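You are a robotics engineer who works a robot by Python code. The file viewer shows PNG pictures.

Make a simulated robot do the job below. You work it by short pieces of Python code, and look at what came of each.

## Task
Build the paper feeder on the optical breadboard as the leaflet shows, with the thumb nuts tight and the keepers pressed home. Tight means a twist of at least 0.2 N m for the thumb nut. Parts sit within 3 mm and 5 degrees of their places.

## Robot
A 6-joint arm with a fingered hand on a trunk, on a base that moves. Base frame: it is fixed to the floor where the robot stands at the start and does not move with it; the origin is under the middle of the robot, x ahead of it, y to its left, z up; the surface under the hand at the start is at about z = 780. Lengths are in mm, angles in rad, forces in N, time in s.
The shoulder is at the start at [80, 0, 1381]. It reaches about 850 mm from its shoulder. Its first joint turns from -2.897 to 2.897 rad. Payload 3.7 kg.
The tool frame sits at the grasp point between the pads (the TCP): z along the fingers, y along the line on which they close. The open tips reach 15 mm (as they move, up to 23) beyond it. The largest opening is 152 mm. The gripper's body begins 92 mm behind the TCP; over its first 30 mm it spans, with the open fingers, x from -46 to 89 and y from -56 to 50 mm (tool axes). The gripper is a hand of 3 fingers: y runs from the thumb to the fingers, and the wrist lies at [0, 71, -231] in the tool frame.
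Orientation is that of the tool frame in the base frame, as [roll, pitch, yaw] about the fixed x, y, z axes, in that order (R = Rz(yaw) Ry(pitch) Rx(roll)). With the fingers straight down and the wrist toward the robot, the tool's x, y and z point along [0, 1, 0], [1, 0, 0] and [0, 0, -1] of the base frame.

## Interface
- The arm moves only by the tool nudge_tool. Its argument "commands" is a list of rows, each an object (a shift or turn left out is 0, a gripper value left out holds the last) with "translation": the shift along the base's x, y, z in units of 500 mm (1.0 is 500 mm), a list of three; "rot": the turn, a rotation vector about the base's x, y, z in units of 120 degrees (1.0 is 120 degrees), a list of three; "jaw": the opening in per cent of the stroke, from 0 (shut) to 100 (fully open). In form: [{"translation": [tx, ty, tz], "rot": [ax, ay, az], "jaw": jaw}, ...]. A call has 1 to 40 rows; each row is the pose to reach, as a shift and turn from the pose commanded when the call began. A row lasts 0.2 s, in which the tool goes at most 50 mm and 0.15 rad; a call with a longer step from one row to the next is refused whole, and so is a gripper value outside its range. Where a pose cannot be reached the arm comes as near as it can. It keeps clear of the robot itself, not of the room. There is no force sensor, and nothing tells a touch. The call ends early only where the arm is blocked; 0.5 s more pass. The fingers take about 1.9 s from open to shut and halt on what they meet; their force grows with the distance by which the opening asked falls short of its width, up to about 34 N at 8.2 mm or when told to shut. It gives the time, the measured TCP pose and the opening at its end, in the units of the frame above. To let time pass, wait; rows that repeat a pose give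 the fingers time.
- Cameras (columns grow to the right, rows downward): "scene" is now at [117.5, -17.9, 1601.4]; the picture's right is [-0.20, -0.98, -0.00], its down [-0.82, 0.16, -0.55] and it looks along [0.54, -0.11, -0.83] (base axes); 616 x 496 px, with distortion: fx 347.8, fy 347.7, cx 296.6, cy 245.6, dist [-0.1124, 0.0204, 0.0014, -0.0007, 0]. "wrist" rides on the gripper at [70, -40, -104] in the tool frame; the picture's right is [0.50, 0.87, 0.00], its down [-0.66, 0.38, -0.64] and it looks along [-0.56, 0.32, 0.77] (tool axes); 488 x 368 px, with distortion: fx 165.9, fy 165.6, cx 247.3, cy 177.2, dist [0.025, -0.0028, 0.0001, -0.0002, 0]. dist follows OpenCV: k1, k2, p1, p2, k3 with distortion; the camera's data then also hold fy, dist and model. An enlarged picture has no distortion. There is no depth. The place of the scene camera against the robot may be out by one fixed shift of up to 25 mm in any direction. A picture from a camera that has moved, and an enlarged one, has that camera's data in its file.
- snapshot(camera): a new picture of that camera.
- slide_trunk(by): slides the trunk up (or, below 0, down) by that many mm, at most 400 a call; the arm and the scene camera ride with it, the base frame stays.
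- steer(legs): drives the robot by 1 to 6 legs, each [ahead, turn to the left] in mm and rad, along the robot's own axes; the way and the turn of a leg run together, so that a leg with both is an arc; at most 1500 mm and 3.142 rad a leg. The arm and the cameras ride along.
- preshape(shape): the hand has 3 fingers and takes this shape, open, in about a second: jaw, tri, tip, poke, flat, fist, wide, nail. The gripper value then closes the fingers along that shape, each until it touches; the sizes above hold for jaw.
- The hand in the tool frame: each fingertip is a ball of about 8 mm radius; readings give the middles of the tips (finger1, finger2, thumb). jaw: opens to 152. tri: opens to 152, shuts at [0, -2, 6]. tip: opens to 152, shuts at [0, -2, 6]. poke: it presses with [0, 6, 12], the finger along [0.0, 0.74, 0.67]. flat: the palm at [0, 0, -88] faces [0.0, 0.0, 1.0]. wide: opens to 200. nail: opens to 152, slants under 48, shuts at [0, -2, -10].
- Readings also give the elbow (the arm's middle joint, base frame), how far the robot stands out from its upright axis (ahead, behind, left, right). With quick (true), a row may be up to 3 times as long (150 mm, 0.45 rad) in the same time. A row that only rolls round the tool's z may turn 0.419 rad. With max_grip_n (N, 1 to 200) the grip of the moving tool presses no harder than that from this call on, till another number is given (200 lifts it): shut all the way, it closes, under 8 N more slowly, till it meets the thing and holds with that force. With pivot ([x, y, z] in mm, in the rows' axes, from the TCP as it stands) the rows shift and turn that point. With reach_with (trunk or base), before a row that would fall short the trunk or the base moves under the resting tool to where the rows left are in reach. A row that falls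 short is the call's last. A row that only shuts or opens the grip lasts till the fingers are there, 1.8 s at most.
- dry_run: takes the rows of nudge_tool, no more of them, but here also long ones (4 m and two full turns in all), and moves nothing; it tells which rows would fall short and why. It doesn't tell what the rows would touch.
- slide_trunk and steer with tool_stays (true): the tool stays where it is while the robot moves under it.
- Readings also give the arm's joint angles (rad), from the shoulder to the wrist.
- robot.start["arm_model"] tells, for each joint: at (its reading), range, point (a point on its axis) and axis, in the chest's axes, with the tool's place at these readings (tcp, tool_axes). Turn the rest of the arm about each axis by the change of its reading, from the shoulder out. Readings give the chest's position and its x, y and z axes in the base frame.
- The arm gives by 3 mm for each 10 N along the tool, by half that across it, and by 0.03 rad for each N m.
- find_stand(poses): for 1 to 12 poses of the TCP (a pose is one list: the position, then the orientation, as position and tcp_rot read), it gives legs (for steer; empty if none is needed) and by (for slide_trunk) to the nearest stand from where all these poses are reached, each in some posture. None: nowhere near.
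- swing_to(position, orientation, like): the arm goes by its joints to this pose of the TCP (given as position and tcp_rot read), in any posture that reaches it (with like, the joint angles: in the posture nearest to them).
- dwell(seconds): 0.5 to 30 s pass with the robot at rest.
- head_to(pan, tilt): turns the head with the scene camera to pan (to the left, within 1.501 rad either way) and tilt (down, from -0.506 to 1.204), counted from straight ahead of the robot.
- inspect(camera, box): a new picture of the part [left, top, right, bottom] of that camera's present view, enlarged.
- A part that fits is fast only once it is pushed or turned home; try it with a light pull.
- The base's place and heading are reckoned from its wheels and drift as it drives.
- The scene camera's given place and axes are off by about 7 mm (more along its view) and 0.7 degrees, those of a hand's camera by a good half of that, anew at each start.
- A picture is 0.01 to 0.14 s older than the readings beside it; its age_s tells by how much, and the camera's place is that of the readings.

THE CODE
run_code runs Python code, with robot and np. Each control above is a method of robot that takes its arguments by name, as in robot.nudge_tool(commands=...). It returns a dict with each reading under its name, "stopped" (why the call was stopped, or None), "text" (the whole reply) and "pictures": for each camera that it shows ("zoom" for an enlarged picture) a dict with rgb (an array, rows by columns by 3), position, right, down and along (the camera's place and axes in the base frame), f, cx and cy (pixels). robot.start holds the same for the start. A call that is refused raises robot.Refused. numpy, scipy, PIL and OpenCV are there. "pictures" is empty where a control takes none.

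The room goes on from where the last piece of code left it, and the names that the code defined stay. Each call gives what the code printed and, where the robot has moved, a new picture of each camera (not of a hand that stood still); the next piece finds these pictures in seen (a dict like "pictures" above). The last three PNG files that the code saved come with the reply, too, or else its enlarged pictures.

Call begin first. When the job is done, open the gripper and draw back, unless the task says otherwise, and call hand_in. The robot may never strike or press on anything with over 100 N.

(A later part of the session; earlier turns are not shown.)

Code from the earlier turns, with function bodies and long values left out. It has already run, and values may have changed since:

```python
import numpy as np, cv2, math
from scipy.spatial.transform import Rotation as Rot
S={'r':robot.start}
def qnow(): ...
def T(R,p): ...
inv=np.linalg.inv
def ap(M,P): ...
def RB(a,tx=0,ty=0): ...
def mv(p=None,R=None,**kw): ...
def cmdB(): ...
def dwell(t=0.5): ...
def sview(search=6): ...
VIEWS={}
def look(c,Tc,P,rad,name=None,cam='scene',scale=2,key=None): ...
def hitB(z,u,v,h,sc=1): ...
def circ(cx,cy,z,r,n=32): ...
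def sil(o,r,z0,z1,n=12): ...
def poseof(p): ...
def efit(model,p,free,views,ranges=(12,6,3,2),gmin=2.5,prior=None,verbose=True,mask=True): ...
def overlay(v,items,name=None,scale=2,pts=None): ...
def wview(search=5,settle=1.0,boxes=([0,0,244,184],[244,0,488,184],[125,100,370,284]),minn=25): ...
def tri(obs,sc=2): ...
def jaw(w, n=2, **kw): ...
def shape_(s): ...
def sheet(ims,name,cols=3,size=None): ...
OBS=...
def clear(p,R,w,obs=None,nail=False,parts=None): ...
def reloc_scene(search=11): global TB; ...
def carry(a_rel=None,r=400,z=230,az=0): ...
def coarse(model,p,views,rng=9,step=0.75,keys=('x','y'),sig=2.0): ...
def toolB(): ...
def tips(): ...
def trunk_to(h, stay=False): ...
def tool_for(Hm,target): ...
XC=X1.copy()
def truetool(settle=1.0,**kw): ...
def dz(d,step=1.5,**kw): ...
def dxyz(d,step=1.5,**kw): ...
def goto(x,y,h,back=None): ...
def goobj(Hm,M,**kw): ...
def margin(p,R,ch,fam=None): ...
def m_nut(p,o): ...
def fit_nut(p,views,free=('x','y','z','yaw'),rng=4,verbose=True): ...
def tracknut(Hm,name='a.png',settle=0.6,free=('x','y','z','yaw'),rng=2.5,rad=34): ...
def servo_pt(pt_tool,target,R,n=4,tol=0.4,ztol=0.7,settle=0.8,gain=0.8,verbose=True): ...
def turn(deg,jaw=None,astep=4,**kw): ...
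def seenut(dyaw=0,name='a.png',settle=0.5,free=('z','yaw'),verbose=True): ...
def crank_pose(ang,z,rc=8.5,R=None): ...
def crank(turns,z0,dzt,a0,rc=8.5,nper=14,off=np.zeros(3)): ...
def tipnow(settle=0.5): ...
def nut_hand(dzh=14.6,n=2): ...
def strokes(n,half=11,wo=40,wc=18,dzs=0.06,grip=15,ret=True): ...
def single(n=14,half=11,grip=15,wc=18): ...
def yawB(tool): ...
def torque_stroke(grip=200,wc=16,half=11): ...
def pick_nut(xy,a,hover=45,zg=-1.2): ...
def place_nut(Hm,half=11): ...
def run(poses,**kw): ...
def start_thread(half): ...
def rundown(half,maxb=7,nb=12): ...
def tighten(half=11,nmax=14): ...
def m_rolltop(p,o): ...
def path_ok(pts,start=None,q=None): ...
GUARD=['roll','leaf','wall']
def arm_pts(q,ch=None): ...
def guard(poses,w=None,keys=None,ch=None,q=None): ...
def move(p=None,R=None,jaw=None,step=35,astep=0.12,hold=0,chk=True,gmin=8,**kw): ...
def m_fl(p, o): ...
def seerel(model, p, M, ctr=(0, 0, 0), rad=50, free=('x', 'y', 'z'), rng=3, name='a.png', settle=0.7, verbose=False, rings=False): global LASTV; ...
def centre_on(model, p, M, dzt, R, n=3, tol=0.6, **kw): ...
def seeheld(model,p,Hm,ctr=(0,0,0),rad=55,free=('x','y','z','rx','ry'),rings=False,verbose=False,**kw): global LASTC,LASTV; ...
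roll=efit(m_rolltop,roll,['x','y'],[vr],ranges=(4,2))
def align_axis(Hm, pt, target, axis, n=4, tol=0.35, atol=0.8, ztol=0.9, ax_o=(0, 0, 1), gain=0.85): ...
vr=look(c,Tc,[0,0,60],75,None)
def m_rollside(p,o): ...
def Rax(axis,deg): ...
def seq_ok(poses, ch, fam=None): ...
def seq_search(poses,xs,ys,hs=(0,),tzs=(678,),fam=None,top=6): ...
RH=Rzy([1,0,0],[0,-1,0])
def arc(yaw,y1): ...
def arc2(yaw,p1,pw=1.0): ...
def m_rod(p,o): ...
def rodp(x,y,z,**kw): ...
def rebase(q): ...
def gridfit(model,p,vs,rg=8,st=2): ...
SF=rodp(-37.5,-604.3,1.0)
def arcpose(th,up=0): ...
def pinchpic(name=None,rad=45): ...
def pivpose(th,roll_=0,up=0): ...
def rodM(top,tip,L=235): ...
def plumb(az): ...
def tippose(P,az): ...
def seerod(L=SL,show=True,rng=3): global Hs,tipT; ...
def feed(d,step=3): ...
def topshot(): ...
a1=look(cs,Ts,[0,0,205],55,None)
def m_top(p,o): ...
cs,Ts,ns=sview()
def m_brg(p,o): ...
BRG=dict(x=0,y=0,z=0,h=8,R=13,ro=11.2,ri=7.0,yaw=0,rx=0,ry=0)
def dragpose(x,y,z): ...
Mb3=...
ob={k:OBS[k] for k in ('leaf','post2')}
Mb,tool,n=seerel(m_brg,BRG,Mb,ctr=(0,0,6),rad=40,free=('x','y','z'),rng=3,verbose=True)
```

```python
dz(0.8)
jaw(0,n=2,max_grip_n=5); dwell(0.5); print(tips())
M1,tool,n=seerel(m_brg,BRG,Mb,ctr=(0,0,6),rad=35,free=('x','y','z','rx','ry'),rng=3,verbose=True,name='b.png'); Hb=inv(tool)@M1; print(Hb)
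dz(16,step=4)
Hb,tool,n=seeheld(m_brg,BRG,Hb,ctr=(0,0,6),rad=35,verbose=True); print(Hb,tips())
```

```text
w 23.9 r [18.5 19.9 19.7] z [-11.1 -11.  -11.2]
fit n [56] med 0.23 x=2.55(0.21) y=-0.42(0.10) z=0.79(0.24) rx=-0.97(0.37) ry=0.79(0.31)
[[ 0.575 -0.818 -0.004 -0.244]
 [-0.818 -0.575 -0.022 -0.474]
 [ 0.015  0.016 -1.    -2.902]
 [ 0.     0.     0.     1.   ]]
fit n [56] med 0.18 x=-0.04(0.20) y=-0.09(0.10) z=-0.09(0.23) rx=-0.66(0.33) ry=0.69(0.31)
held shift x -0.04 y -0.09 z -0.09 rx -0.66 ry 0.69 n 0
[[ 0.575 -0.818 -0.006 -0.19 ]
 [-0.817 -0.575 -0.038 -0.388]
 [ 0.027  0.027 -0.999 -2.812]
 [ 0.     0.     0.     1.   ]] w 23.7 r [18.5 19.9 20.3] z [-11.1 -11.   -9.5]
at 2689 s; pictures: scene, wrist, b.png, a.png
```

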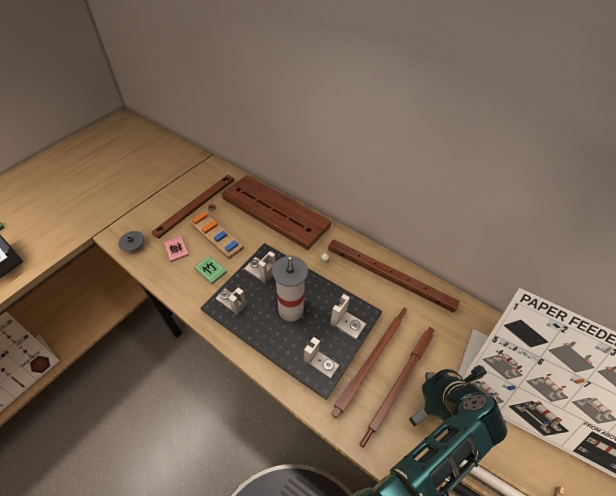

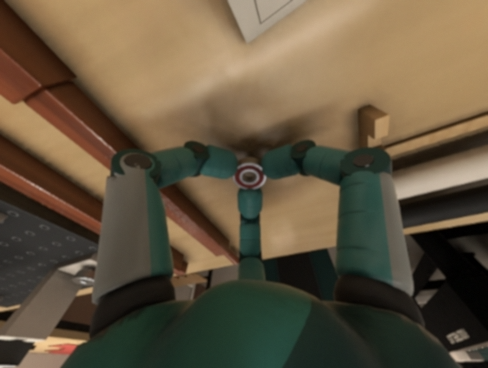

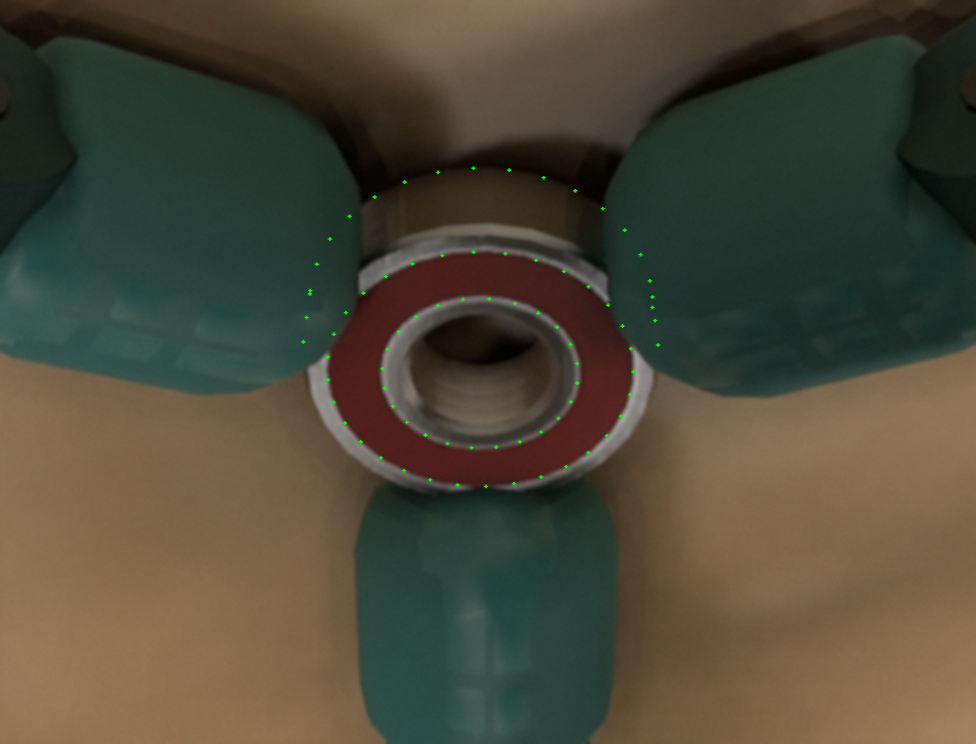

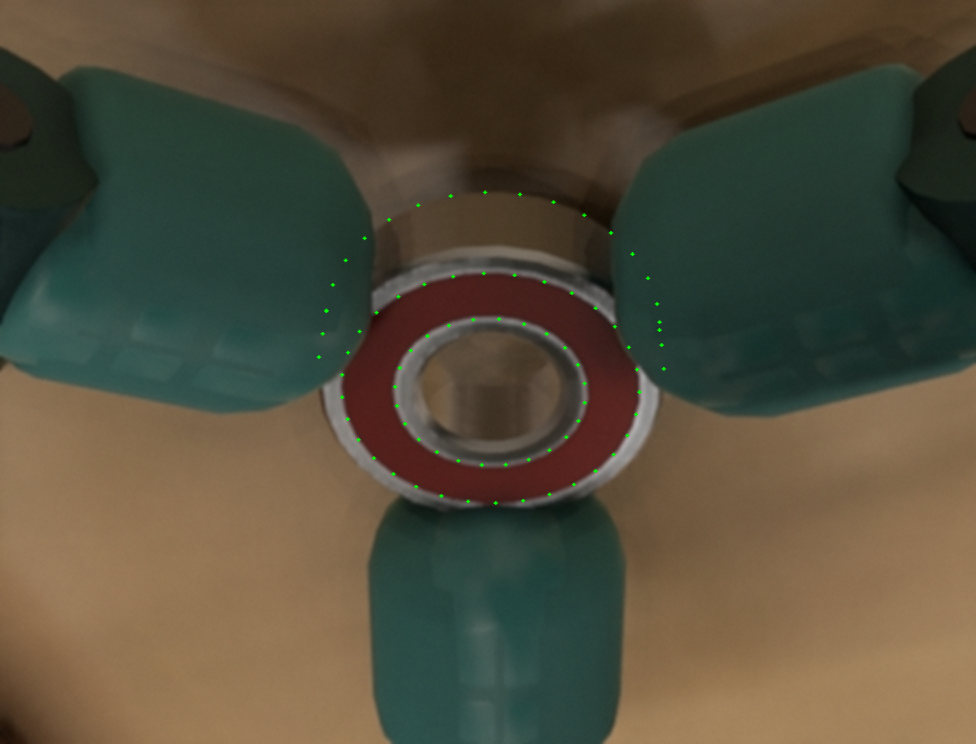

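```python
dz(50,step=10)
Hb,tool,n=seeheld(m_brg,BRG,Hb,ctr=(0,0,6),rad=35); print(Hb[:3,3],Hb[:3,2])
trunk_to(678)
mv([-20,-300,200],RB(-120),step=20)
mv([-10,-150,275],RB(-100),step=20)
mv([0,0,275],RB(-90),step=20)
Hb,tool,n=seeheld(m_brg,BRG,Hb,ctr=(0,0,6),rad=35,rings=True); print(Hb[:3,3],Hb[:3,2],(tool@Hb)[:3,3])
c,Tc=LASTC; a2=look(c,Tc,[0,0,222],35,None,'wrist')
st=dict(SF,L=236,c=1,M=T(np.eye(3),[-0.4,-1,117]))
st=efit(m_top,st,['x','y','z'],[a2],ranges=(10,5,3,2)); print(ap(poseof(st),[0,0,118])); overlay(a2,[(m_top,st)],'b.png')
```

```text
held shift x 0.12 y 0.06 z -0.40 rx 0.34 ry -1.63 n 0
[-0.169 -0.508 -2.406] [-0.018 -0.011 -1.   ]
held shift x 0.07 y 0.10 z -0.13 rx 0.40 ry 0.74 n 101
[-0.206 -0.621 -2.273] [-0.005 -0.018 -1.   ] [ -1.079  -0.074 277.358]
fit n [42] med 0.32 x=-0.58(0.47) y=-0.32(0.30) z=-1.61(1.01)
[ -0.98   -1.317 233.387]
at 2701 s; pictures: scene, wrist, a.png, b.png
```

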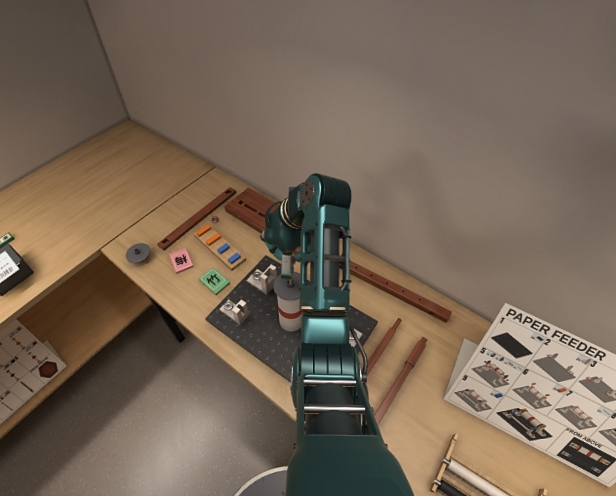

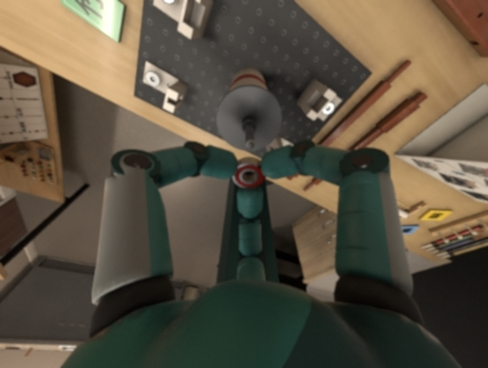

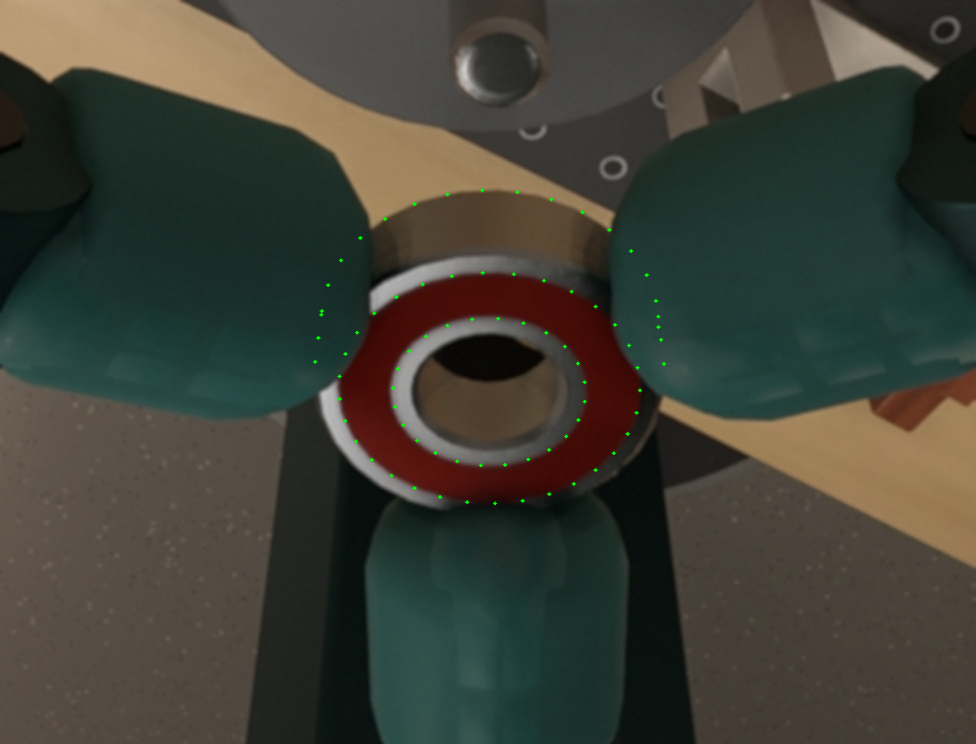

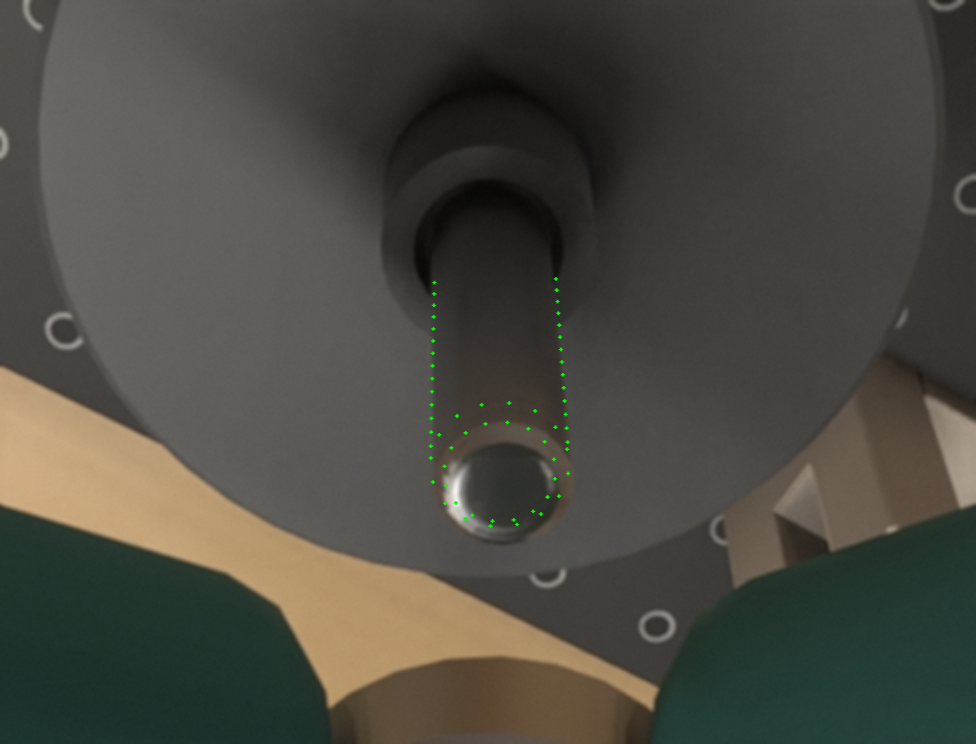

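```python
TOP,res=tri([(a1,(637,317)),(a2,(504,491))]); print(TOP,res,hitB(a2,504,491,235.5,2))
GUARD[:]=['leaf','wall']
dz(-30,step=8)
M=align_axis(Hb,[0,0,0],[TOP[0],TOP[1],TOP[2]+3.5],[0,0,1],tol=0.4,atol=1.2)
Hb,tool,n=seeheld(m_brg,BRG,Hb,ctr=(0,0,0),rad=30,rings=True,name=None); print(Hb[:3,3],Hb[:3,2],(tool@Hb)[:3,3])
st=dict(SF,L=236,c=1,M=T(np.eye(3),TOP-np.array([0,0,118])))
overlay(LASTV,[(m_brg,dict(BRG,M=tool@Hb)),(m_top,st)],'a.png')
```

```text
[ -1.018  -1.715 235.688] [array([-0.2, -0. ]), array([ 0.3, -0. ])] [ -1.122  -1.753 235.5  ]
 align 97 [0.49 1.43 8.27] [ 0.73  0.14 -0.  ]
 align 94 [-0.14 -0.23  0.51] [ 0.73  0.14 -0.  ]
held shift x 0.16 y -0.04 z 0.16 rx 0.10 ry 0.37 n 94
[-0.082 -0.732 -2.43 ] [ 0.    -0.022 -1.   ] [ -1.012  -1.832 239.922]
at 2706 s; pictures: scene, wrist, a.png
```

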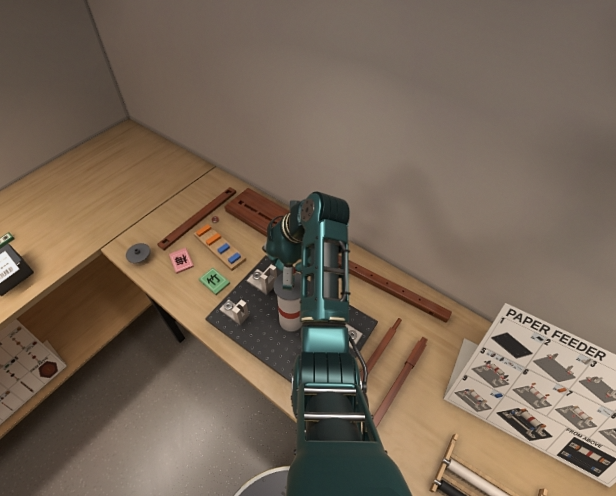

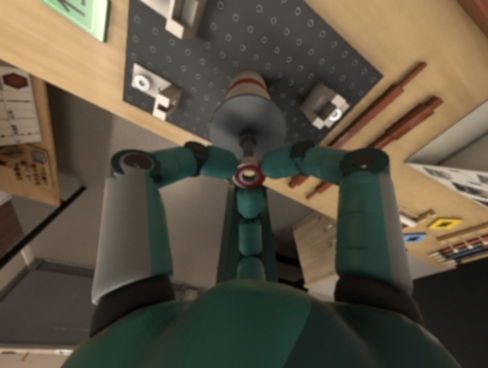

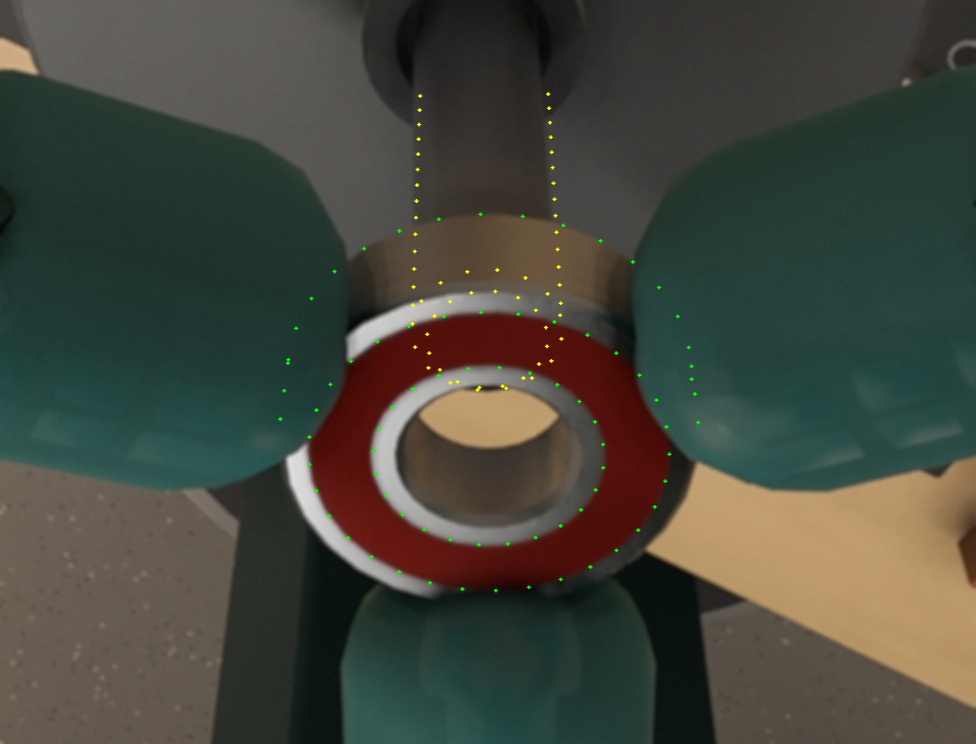

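```python
ims=[]
for d in (-3,-2,-2,-3):
    dz(d,step=1); H2,tool,n=seeheld(m_brg,BRG,Hb,ctr=(0,0,0),rad=25,rings=True,name=None); M=tool@H2
    print(np.round(M[:3,3],2),np.round(M[:3,2],3),'cmd',round(cmdB()[0][2],1),'tool',round(tool[2,3],1),tips()); ims.append(overlay(LASTV,[(m_brg,dict(BRG,M=M))],None,1))
    if abs(H2[2,3]-Hb[2,3])>1.5 or M[2,2]<0.997: break
sheet(ims,'a.png',2)
```

```text
held shift x 0.02 y -0.04 z 0.07 rx 0.04 ry 0.27 n 95
[ -0.87  -1.6  237.61] [0.006 0.021 1.   ] cmd 233.7 tool 235.1 w 22.8 r [18.8 18.7 20.2] z [ -9.7 -10.3 -10.4]
held shift x -0.04 y -0.00 z 0.07 rx 0.34 ry 0.90 n 93
[ -0.8   -1.41 235.56] [0.016 0.027 1.   ] cmd 231.7 tool 233.1 w 22.6 r [18.8 18.4 20.2] z [ -9.7 -11.3 -10.4]
held shift x 0.02 y -0.02 z 0.03 rx 0.16 ry 0.56 n 93
[ -1.24  -1.54 233.55] [0.011 0.024 1.   ] cmd 229.7 tool 231.1 w 23.0 r [18.8 18.1 20.2] z [ -9.7 -11.9 -10.4]
held shift x -0.02 y -0.01 z -0.02 rx 0.09 ry 0.80 n 93
[ -1.24  -1.29 230.28] [0.012 0.027 1.   ] cmd 226.7 tool 227.9 w 22.6 r [18.8 18.  20.2] z [ -9.7 -10.9 -10.4]
at 2713 s; pictures: scene, wrist, a.png
```

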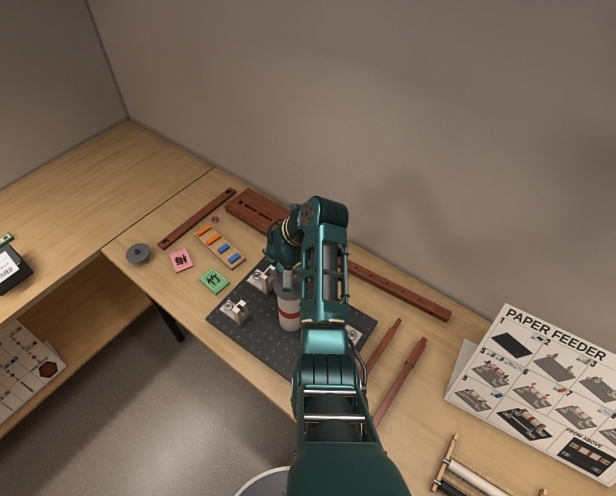

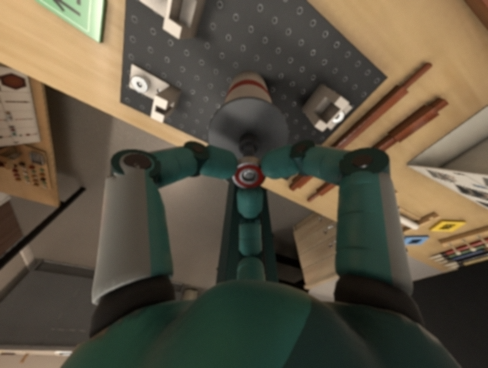

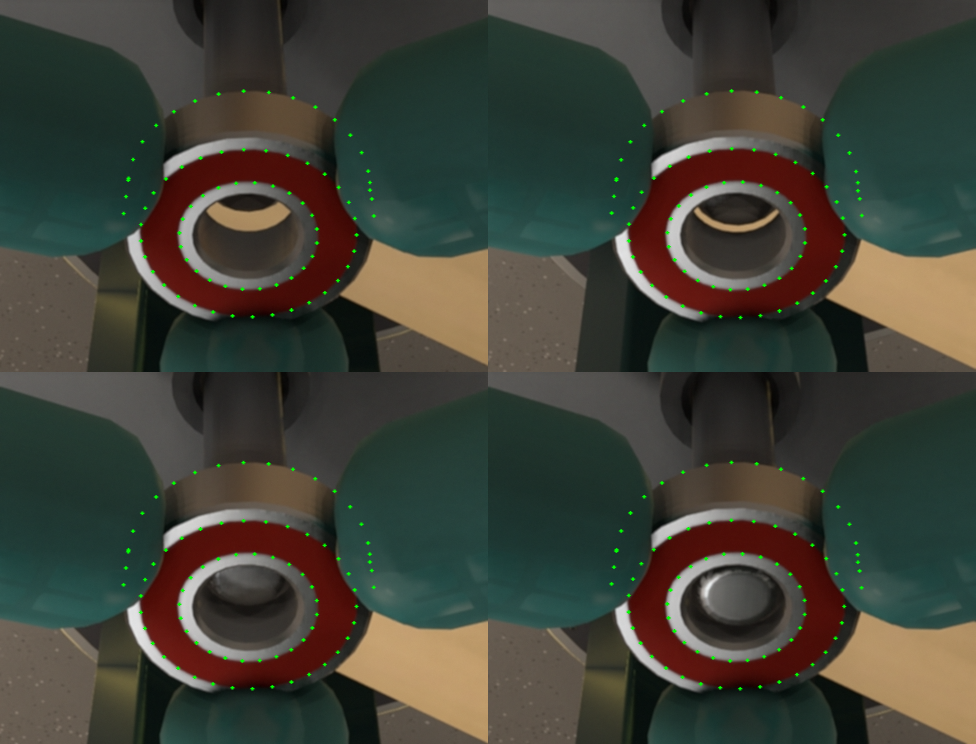

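```python
for d in (-10,-10,-10.5):
    tool,k=truetool(0.5); P=(tool@Hb)[:3,3]; tgt=np.array([-0.4,-0.55])+(TOP[:2]-np.array([-0.4,-0.55]))*(P[2]+d-185)/50
    dxyz(np.r_[0.7*(tgt-P[:2]),d],step=2.5); H2,tool,n=seeheld(m_brg,BRG,Hb,ctr=(0,0,0),rad=25,rings=True,name=None); M=tool@H2
    print(np.round(M[:3,3],2),np.round(M[:3,2],3),'cmd',round(cmdB()[0][2],1),'tool',round(tool[2,3],1),tips())
jaw(30,n=3); jaw(40,n=2)
M[2,3]=198; M=T(np.eye(3),M[:3,3])
MbA,tool,n=seerel(m_brg,BRG,M,ctr=(0,0,6),rad=40,rings=True,verbose=True); print(MbA[:3,3])
dz(70,step=10)
```

```text
held shift x 0.05 y -0.03 z -0.30 rx -0.66 ry -0.53 n 95
[ -0.05  -1.8  220.58] [-0.012  0.017  1.   ] cmd 216.7 tool 218.4 w 22.7 r [18.8 17.9 20.2] z [ -9.7 -10.6 -10.4]
held shift x 0.19 y -0.15 z -0.31 rx -1.10 ry -0.39 n 94
[ -1.4   -1.27 210.39] [-0.016  0.023  1.   ] cmd 206.7 tool 208.3 w 22.7 r [18.8 17.9 20.2] z [ -9.7 -10.6 -10.4]
held shift x 0.07 y -0.06 z -0.53 rx -1.26 ry -0.28 n 95
[ -0.65  -1.1  198.98] [-0.018  0.026  1.   ] cmd 196.2 tool 197.1 w 22.6 r [18.8 17.9 20.2] z [ -9.7 -10.6 -10.4]
fit n [64] med 0.17 x=-0.01(0.12) y=0.31(0.07) z=0.20(0.19)
[ -0.66   -0.795 198.203]
at 2726 s; pictures: scene, wrist, a.png
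```

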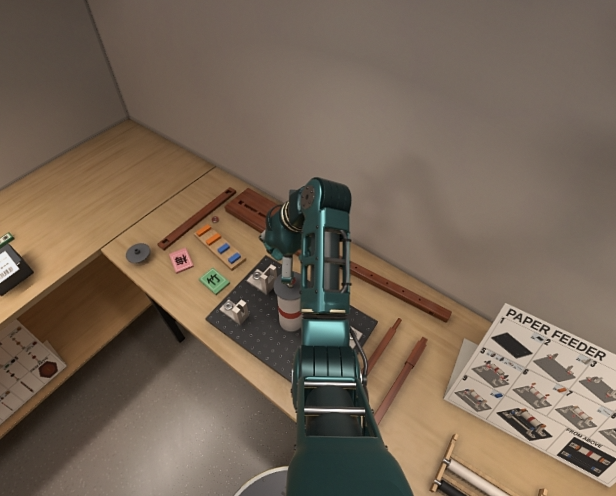

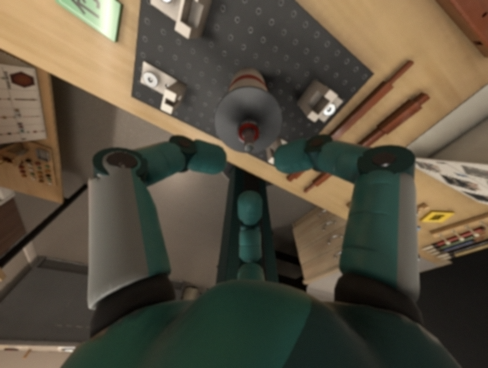

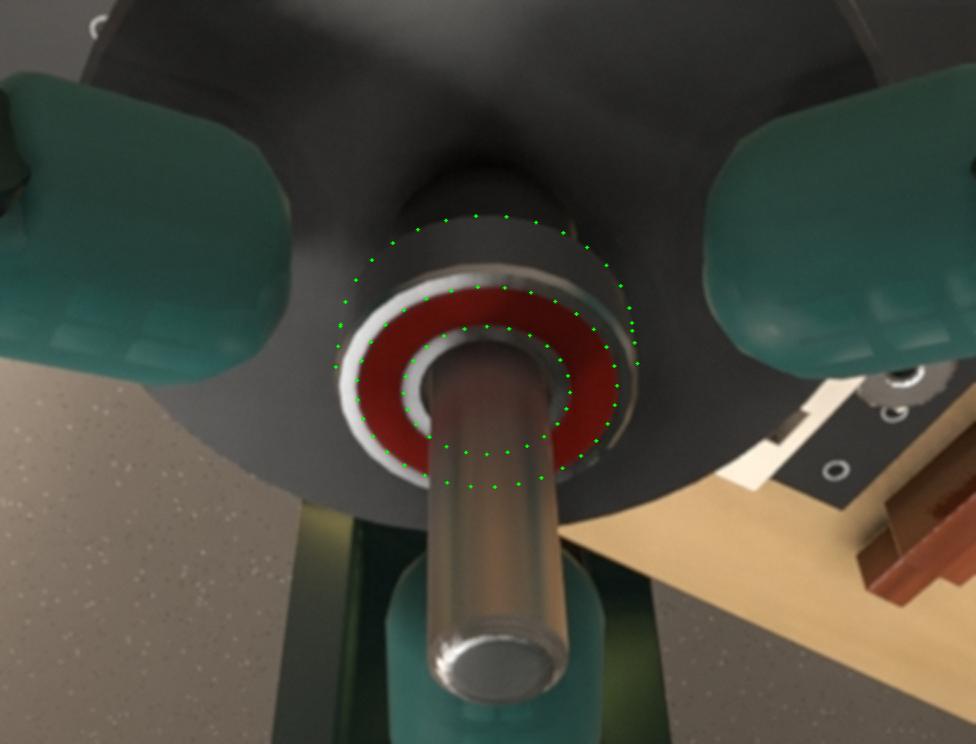

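```python
shape_('jaw')
RO=np.array([0.0,-0.3])            # roll's foot
HR=T(np.c_[[0,0,1.],[0,-1.,0],[1.,0,0]],[-100,-13.5,-2])   # roll (origin: bottom centre, +z to the flange) in the tool frame
print(np.linalg.det(HR[:3,:3]))
def rollM(th,h=1.5,x0=0.0,y0=-0.3):
    # roll tilted th toward +X, lowest edge h over the board, axis meeting the board at x0 (up to 45 deg)
    t=np.radians(th); zb=h+33*np.sin(t); tt=min(t,np.radians(45)); xb=x0+(h+33*np.sin(tt))*np.tan(tt)
    return T(Rax([0,1,0],th),[xb,y0,zb])
g0=tool_for(HR,T(np.eye(3),[0,-0.3,0])); print(g0)
sq=[(g0[0]+np.array([-110,0,40]),g0[1]),g0]+[tool_for(HR,rollM(t)) for t in range(15,91,15)]+[tool_for(HR,T(Rax([0,1,0],90),[-142,0,36]))]
o=seq_search(sq,(-450,-520,-590,-660,-730),(-330,-200,-100,0,100,200,300),tzs=(480,560,620,678),top=10)
```

```text
1.0
(array([  2. , -13.8, 100. ]), array([[ 0.,  0.,  1.],
       [ 0., -1.,  0.],
       [ 1.,  0.,  0.]]))
none
at 2727 s; pictures: scene, wrist
```

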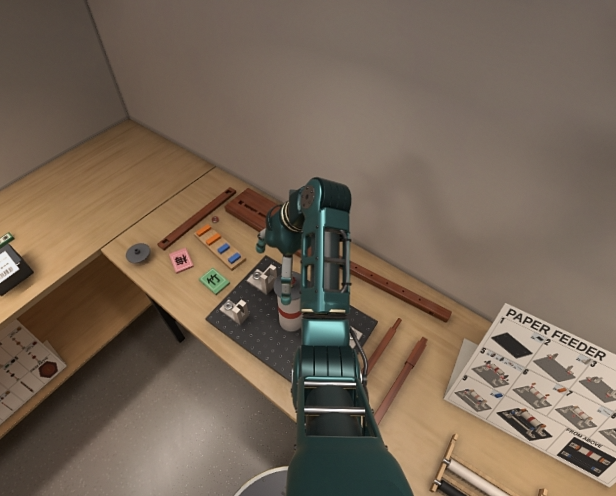

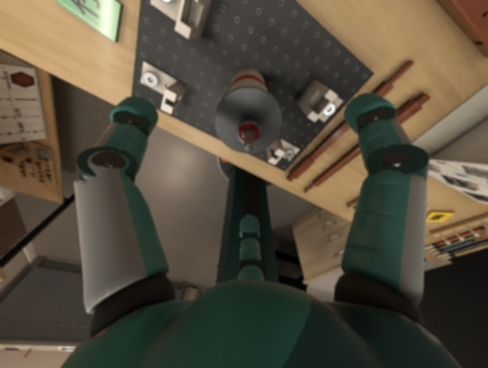

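```python
def rollM(th,h=1.5,xe=-110,y0=-0.3):
    t=np.radians(th); return T(Rax([0,1,0],th),[xe*th/90,y0,h+33*np.sin(t)])
sq=[(g0[0]+np.array([-70,0,10]),g0[1]),g0]+[tool_for(HR,rollM(t)) for t in range(15,91,15)]+[tool_for(HR,T(Rax([0,1,0],90),[-142,0,36]))]
o=seq_search(sq,(-380,-450,-520,-590,-660,-730),(-400,-300,-200,-100,0,100,200,300),tzs=(480,560,620),top=10)
print('grasp only'); o=seq_search(sq[:2],(-380,-450,-520,-590,-660,-730),(-400,-300,-200,-100,0,100,200,300),tzs=(480,560),top=5)
```

```text
(np.float64(0.297), -590, 0, 0, 560, array([ 0.38, -0.14,  0.  ,  1.43,  1.72, -1.1 , -0.32]), array([ 0.18,  0.57,  0.  ,  1.04,  0.69, -1.71,  1.45]))
(np.float64(0.261), -590, -100, 0, 560, array([-0.07, -0.19,  0.  ,  1.47,  1.95, -0.68, -0.47]), array([-0.03,  0.54,  0.  ,  1.09,  0.7 , -1.59,  1.63]))
(np.float64(0.256), -520, 100, 0, 620, array([ 0.92, -0.02,  0.  ,  1.03,  1.55, -1.61, -0.56]), array([ 0.43,  0.46,  0.  ,  0.99,  0.63, -1.75,  1.16]))
(np.float64(0.225), -520, 0, 0, 620, array([ 0.54, -0.21,  0.  ,  1.22,  1.75, -1.29, -0.59]), array([ 0.21,  0.34,  0.  ,  1.19,  0.68, -1.67,  1.38]))
(np.float64(0.194), -590, -100, 0, 480, array([-0.07, -0.25,  0.  ,  1.84,  1.55, -0.63,  0.03]), array([-0.03,  0.56,  0.  ,  1.36,  0.72, -1.81,  1.82]))
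(np.float64(0.172), -520, -100, 0, 620, array([-0.11, -0.27,  0.  ,  1.27,  2.25, -0.8 , -0.86]), array([-0.04,  0.31,  0.  ,  1.24,  0.7 , -1.53,  1.59]))
(np.float64(0.115), -520, 0, 0, 560, array([ 0.54, -0.32,  0.  ,  1.57,  1.68, -1.26, -0.33]), array([ 0.21,  0.33,  0.  ,  1.44,  0.71, -1.85,  1.54]))
(np.float64(0.107), -450, 100, 0, 620, array([ 1.2 , -0.12,  0.  ,  1.14,  1.39, -1.85, -0.58]), array([ 0.51,  0.24,  0.  ,  1.34,  0.63, -1.9 ,  1.17]))
(np.float64(0.075), -590, 0, 0, 480, array([ 0.38, -0.2 ,  0.  ,  1.8 ,  1.56, -1.08,  0.03]), array([ 0.18,  0.58,  0.  ,  1.32,  0.74, -1.93,  1.65]))
(np.float64(0.067), -520, 200, 0, 560, array([ 1.11,  0.14,  0.  ,  1.11,  1.49, -1.8 , -0.33]), array([ 0.62,  0.63,  0.  ,  0.93,  0.6 , -1.94,  1.06]))
grasp only
(np.float64(0.555), -660, 100, 0, 480, array([ 0.58,  0.12,  0.  ,  1.45,  1.57, -1.28, -0.  ]), array([ 0.48,  0.32,  0.  ,  1.12,  1.62, -1.19, -0.14]))
(np.float64(0.466), -730, -100, 0, 480, array([-0.04,  0.17,  0.  ,  1.39,  1.59, -0.66, -0.03]), array([-0.04,  0.42,  0.  ,  0.97,  1.8 , -0.68, -0.3 ]))
(np.float64(0.451), -590, 200, 0, 480, array([ 0.93,  0.17,  0.  ,  1.38,  1.57, -1.63, -0.02]), array([ 0.79,  0.34,  0.  ,  1.1 ,  1.58, -1.49, -0.13]))
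(np.float64(0.45), -590, 100, 0, 560, array([ 0.72,  0.02,  0.  ,  1.26,  1.62, -1.42, -0.3 ]), array([ 0.58,  0.22,  0.  ,  0.94,  1.69, -1.3 , -0.42]))
(np.float64(0.433), -660, 0, 0, 480, array([ 0.29, -0.01,  0.  ,  1.61,  1.55, -0.99,  0.03]), array([ 0.24,  0.2 ,  0.  ,  1.3 ,  1.62, -0.94, -0.08]))
at 2727 s; pictures: none, as the robot has not moved
```

```python
GUARD[:]=['roll','leaf','wall']
dz(25,step=15)
mv([-110,-260,300],RB(-125),jaw=40,step=30)
goto(-600,0,0,back=True)
print(cmdB()[0])
mv(*carry(-125,420,300,az=-35),step=30)
reloc_scene()
cs,Ts,ns=sview(); vr=look(cs,Ts,[0,0,115],135,None)
roll=efit(m_rollside,roll,['x','y'],[vr],ranges=(4,2)); overlay(vr,[(m_rollside,roll),(m_brg,dict(BRG,M=MbA)),(m_top,st)],'a.png')
```

```text
legs [[0.0, -1.2], [-357.17, 0.0], [0.0, 1.19]] gap 155
[-236.439   58.551  300.029]
check fail at 0 of 9 [ 416.  -52. 1100.] s None prev [-0.042  0.07   0.     2.47   0.592 -1.993  2.632] all [array([ 0.076,  0.06 ,  0.   ,  2.472,  0.623, -2.004,  2.602]), array([ 0.076,  0.06 ,  0.   ,  2.472, -2.519,  2.004, -0.54 ]), array([ 0.076,  1.774,  0.   , -2.002,  2.354, -0.844, -0.244]), array([ 0.076,  1.774,  0.   , -2.002, -0.787,  0.844,  2.897])]
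Traceback (most recent call last):
  File "code173", line 6, in <module>
    mv(*carry(-125,420,300,az=-35),step=30)
    ~~^^^^^^^^^^^^^^^^^^^^^^^^^^^^^^^^^^^^^
  File "code18", line 9, in mv
    return move(None if p is None else ap(TB,p),None if R is None else TB[:3,:3]@R,**kw)
  File "code106", line 21, in move
    if chk and not check(ps): raise RuntimeError('unreachable')
                              ^^^^^^^^^^^^^^^^^^^^^^^^^^^^^^^^^
RuntimeError: unreachable
at 2741 s; pictures: scene, wrist
```

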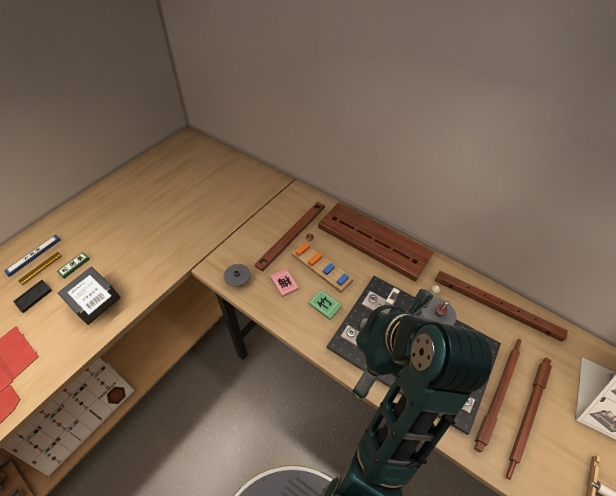

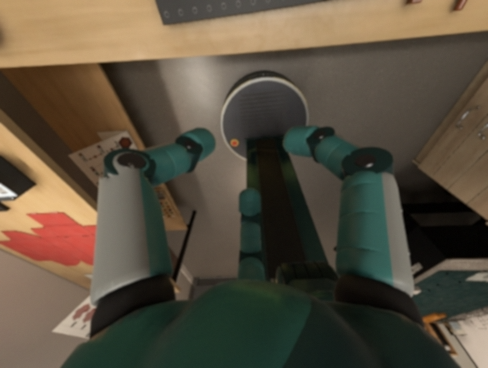

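```python
dz(-60,step=20)
mv(*carry(-130,430,230,az=-38),step=30)
reloc_scene()
cs,Ts,ns=sview(); vr=look(cs,Ts,[0,0,115],135,None)
roll=efit(m_rollside,roll,['x','y'],[vr],ranges=(4,2)); overlay(vr,[(m_rollside,roll),(m_brg,dict(BRG,M=MbA)),(m_top,st)],'a.png')
```

```text
reloc scene 98 0.005 [ 6.227 -1.062 -1.223 -0.    -0.001 -0.002]
base [-600.031   -6.051   -0.32 ]
fit n [132] med 0.2 x=-0.33(0.05) y=-0.08(0.04)
at 2747 s; pictures: scene, wrist, loc.png, a.png
```

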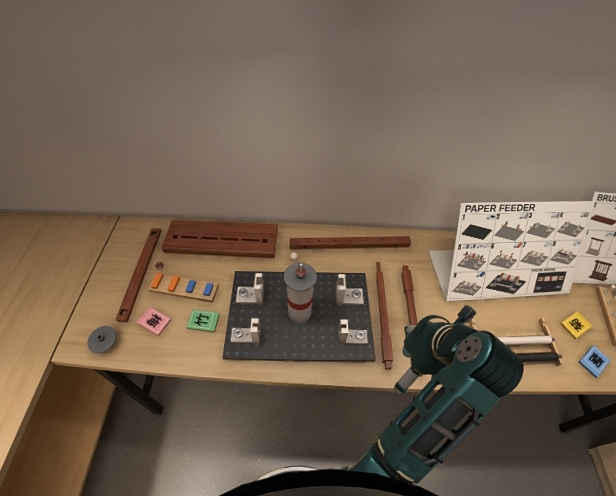

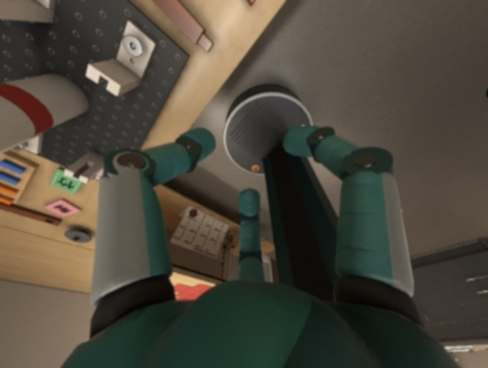

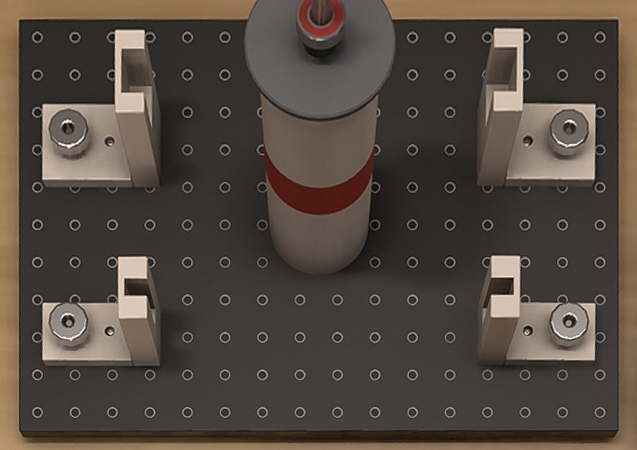

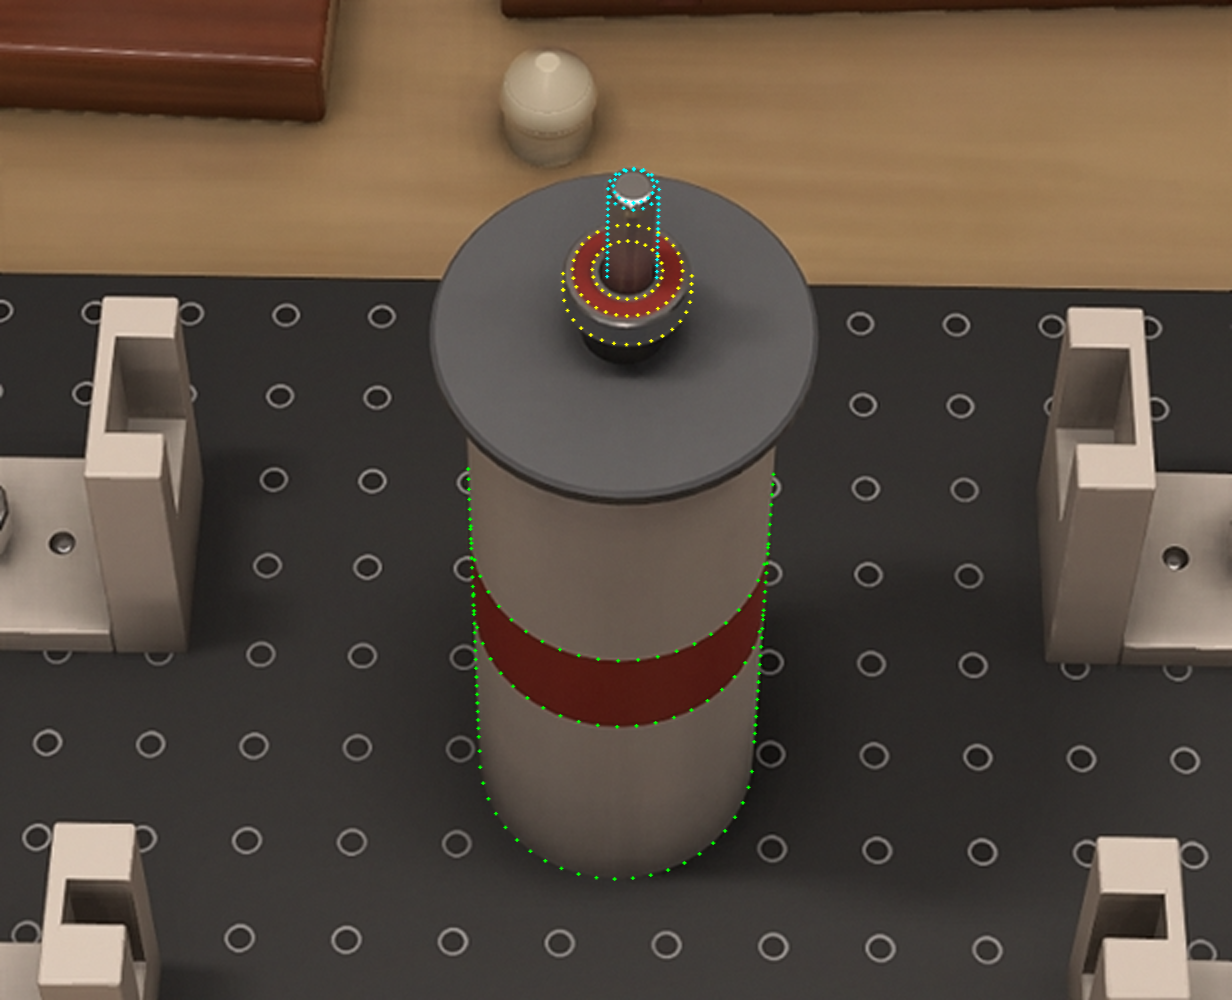

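```python
RO=np.array([-0.2,-0.2]); g0=tool_for(HR,T(np.eye(3),[RO[0],RO[1],0]))
GUARD[:]=['roll','leaf','wall','NR_up','NL_up','table','board']
print(path_ok([([-100,-100,300],RH),([-70,-14,300],RH)]))
mv([-100,-100,300],RH,step=30,astep=0.1)
mv([-70,-14,290],RH,jaw=100*132/152,step=30)
trunk_to(560); print(cmdB()[0],qnow())
mv([-65,g0[0][1],100],RH,step=15)
tool,k=truetool(); print(k,tool[:3,3],np.degrees(Rot.from_matrix(tool[:3,:3]@RH.T).as_rotvec()),tips())
```

```text
True
[-69.619 -12.418 177.129] [ 0.33  -0.188  0.     1.74   1.585 -1.035 -0.021]
51 [-65.123 -14.002 100.47 ] [ 0.204 -0.051  0.059] w 129.5 r [73.9 72.9 73.8] z [6.1 6.  5.7]
at 2758 s; pictures: scene, wrist, 4597_zoom.png, 4598_zoom.png, 4599_zoom.png
```

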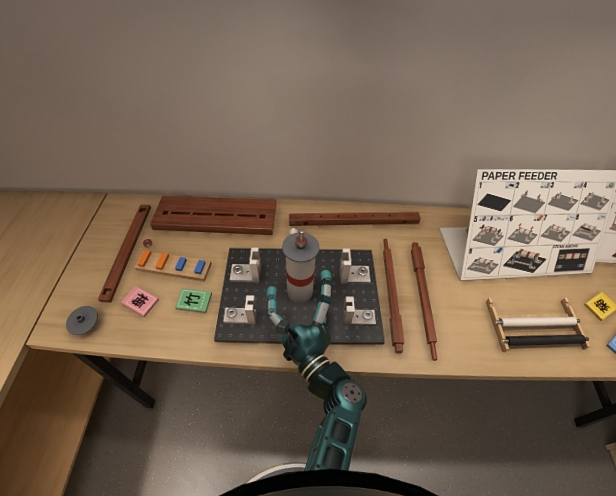

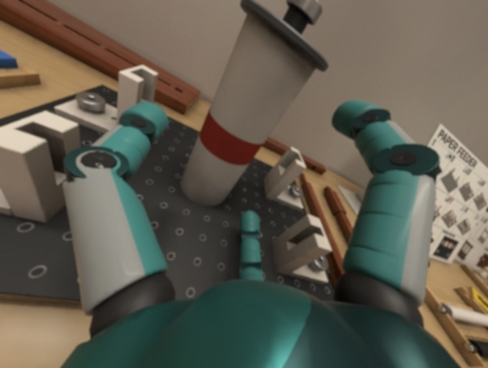

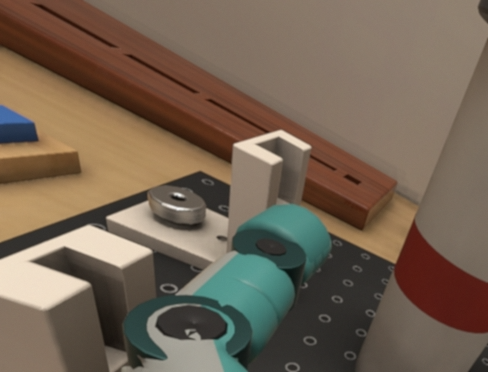

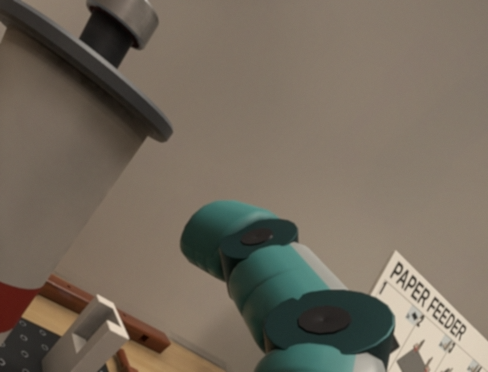

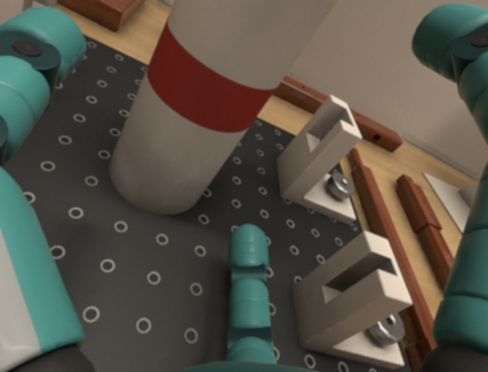

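```python
GUARD[:]=['leaf','wall','NR_up','NL_up','table','board']
print(clear(g0[0],RH,130,{'r':('c',T(np.eye(3),[0,0,0]),33,0,180),'d':('c',T(np.eye(3),[0,0,0]),40,180,185)}))
mv(g0[0],RH,step=10)
tool,e=servo_pt(np.zeros(3),g0[0],RH,n=2,tol=0.6)
def m_rollh(p,o):
    E=[circ(0,0,0,p['R'],48),circ(0,0,p['L']/2+p['b'],p['R'],48),circ(0,0,p['L']/2-p['b'],p['R'],48)]+sil(o,p['R'],0,p['L'],50)
    return E,[('c',p['R']-0.05,0,p['L'])]
def seeroll(H,name='a.png',free=('x','y','z','rx','ry'),rng=4,verbose=True):
    cw,Tw,n=wview(settle=0.6); tool=Tw@inv(XC); M=tool@H
    v=look(cw,Tw,ap(M,[0,0,85]),85,None,'wrist'); q=dict(roll,M=M,x=0,y=0,z=0,rx=0,ry=0,yaw=0)
    q=efit(m_rollh,coarse(m_rollh,q,[v],rng),list(free),[v],ranges=(8,4,2),verbose=False)
    if name: overlay(v,[(m_rollh,q)],name)
    M=poseof(q); H2=inv(tool)@M
    if verbose: print('n',n,'roll foot',np.round(M[:3,3],1),'axis',np.round(M[:3,2],3),'in hand',np.round(ap(H2,[0,0,100]),1),np.round(H2[:3,2],3),tips())
    return H2,tool
H=HR.copy()
for w in (104,96,92,88,82):
    jaw(w,n=2,max_grip_n=12); H,tool=seeroll(H)
print(S['r']['fingertips'])
```

```text
{'r': (8.8, 0), 'd': (10.0, 0)}
 servo 17 [ 1.79 -1.01  2.15] [-0.2   0.06 -0.04]
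 servo 24 [-0.65  0.08  0.25] [-0.14  0.08  0.  ]
 servo 24 [-0.63  0.09  0.28] [-0.14  0.09  0.  ]
n 0 roll foot [-0.7  0.3 -2.8] axis [-0.003 -0.001  1.   ] in hand [ -0.4 -13.7  -1.5] [ 1.    -0.004 -0.   ] w 103.3 r [61.  59.7 61.3] z [6.7 6.  5.3]
n 17 roll foot [-0.1  0.1 -0. ] axis [-0.001  0.001  1.   ] in hand [ -0.3 -13.8  -1.5] [ 1.    -0.004 -0.   ] w 96.8 r [56.2 56.4 56.3] z [5.7 7.1 6. ]
n 14 roll foot [-0.1  0.1 -0. ] axis [-0.001  0.001  1.   ] in hand [ -0.4 -13.8  -1.5] [ 1.    -0.004 -0.001] w 91.9 r [54.3 54.8 54. ] z [6.5 7.  5.4]
n 14 roll foot [-0.3  0.   0. ] axis [-0.002  0.001  1.   ] in hand [ -0.2 -13.6  -1.9] [ 1.    -0.004 -0.   ] w 88.9 r [52.1 53.2 52.7] z [5.9 5.6 5.8]
n 15 roll foot [-1.4  1.2 -0. ] axis [0.    0.003 1.   ] in hand [ -0.3 -14.8  -2.9] [1.    0.001 0.001] w 83.1 r [47.6 47.  52.7] z [5.4 6.1 5.8]
[[41.4, 23.5, 5.4], [-40.6, 23.7, 6.1], [-0.3, -52.7, 5.8]]
at 2772 s; pictures: scene, wrist, a.png
```

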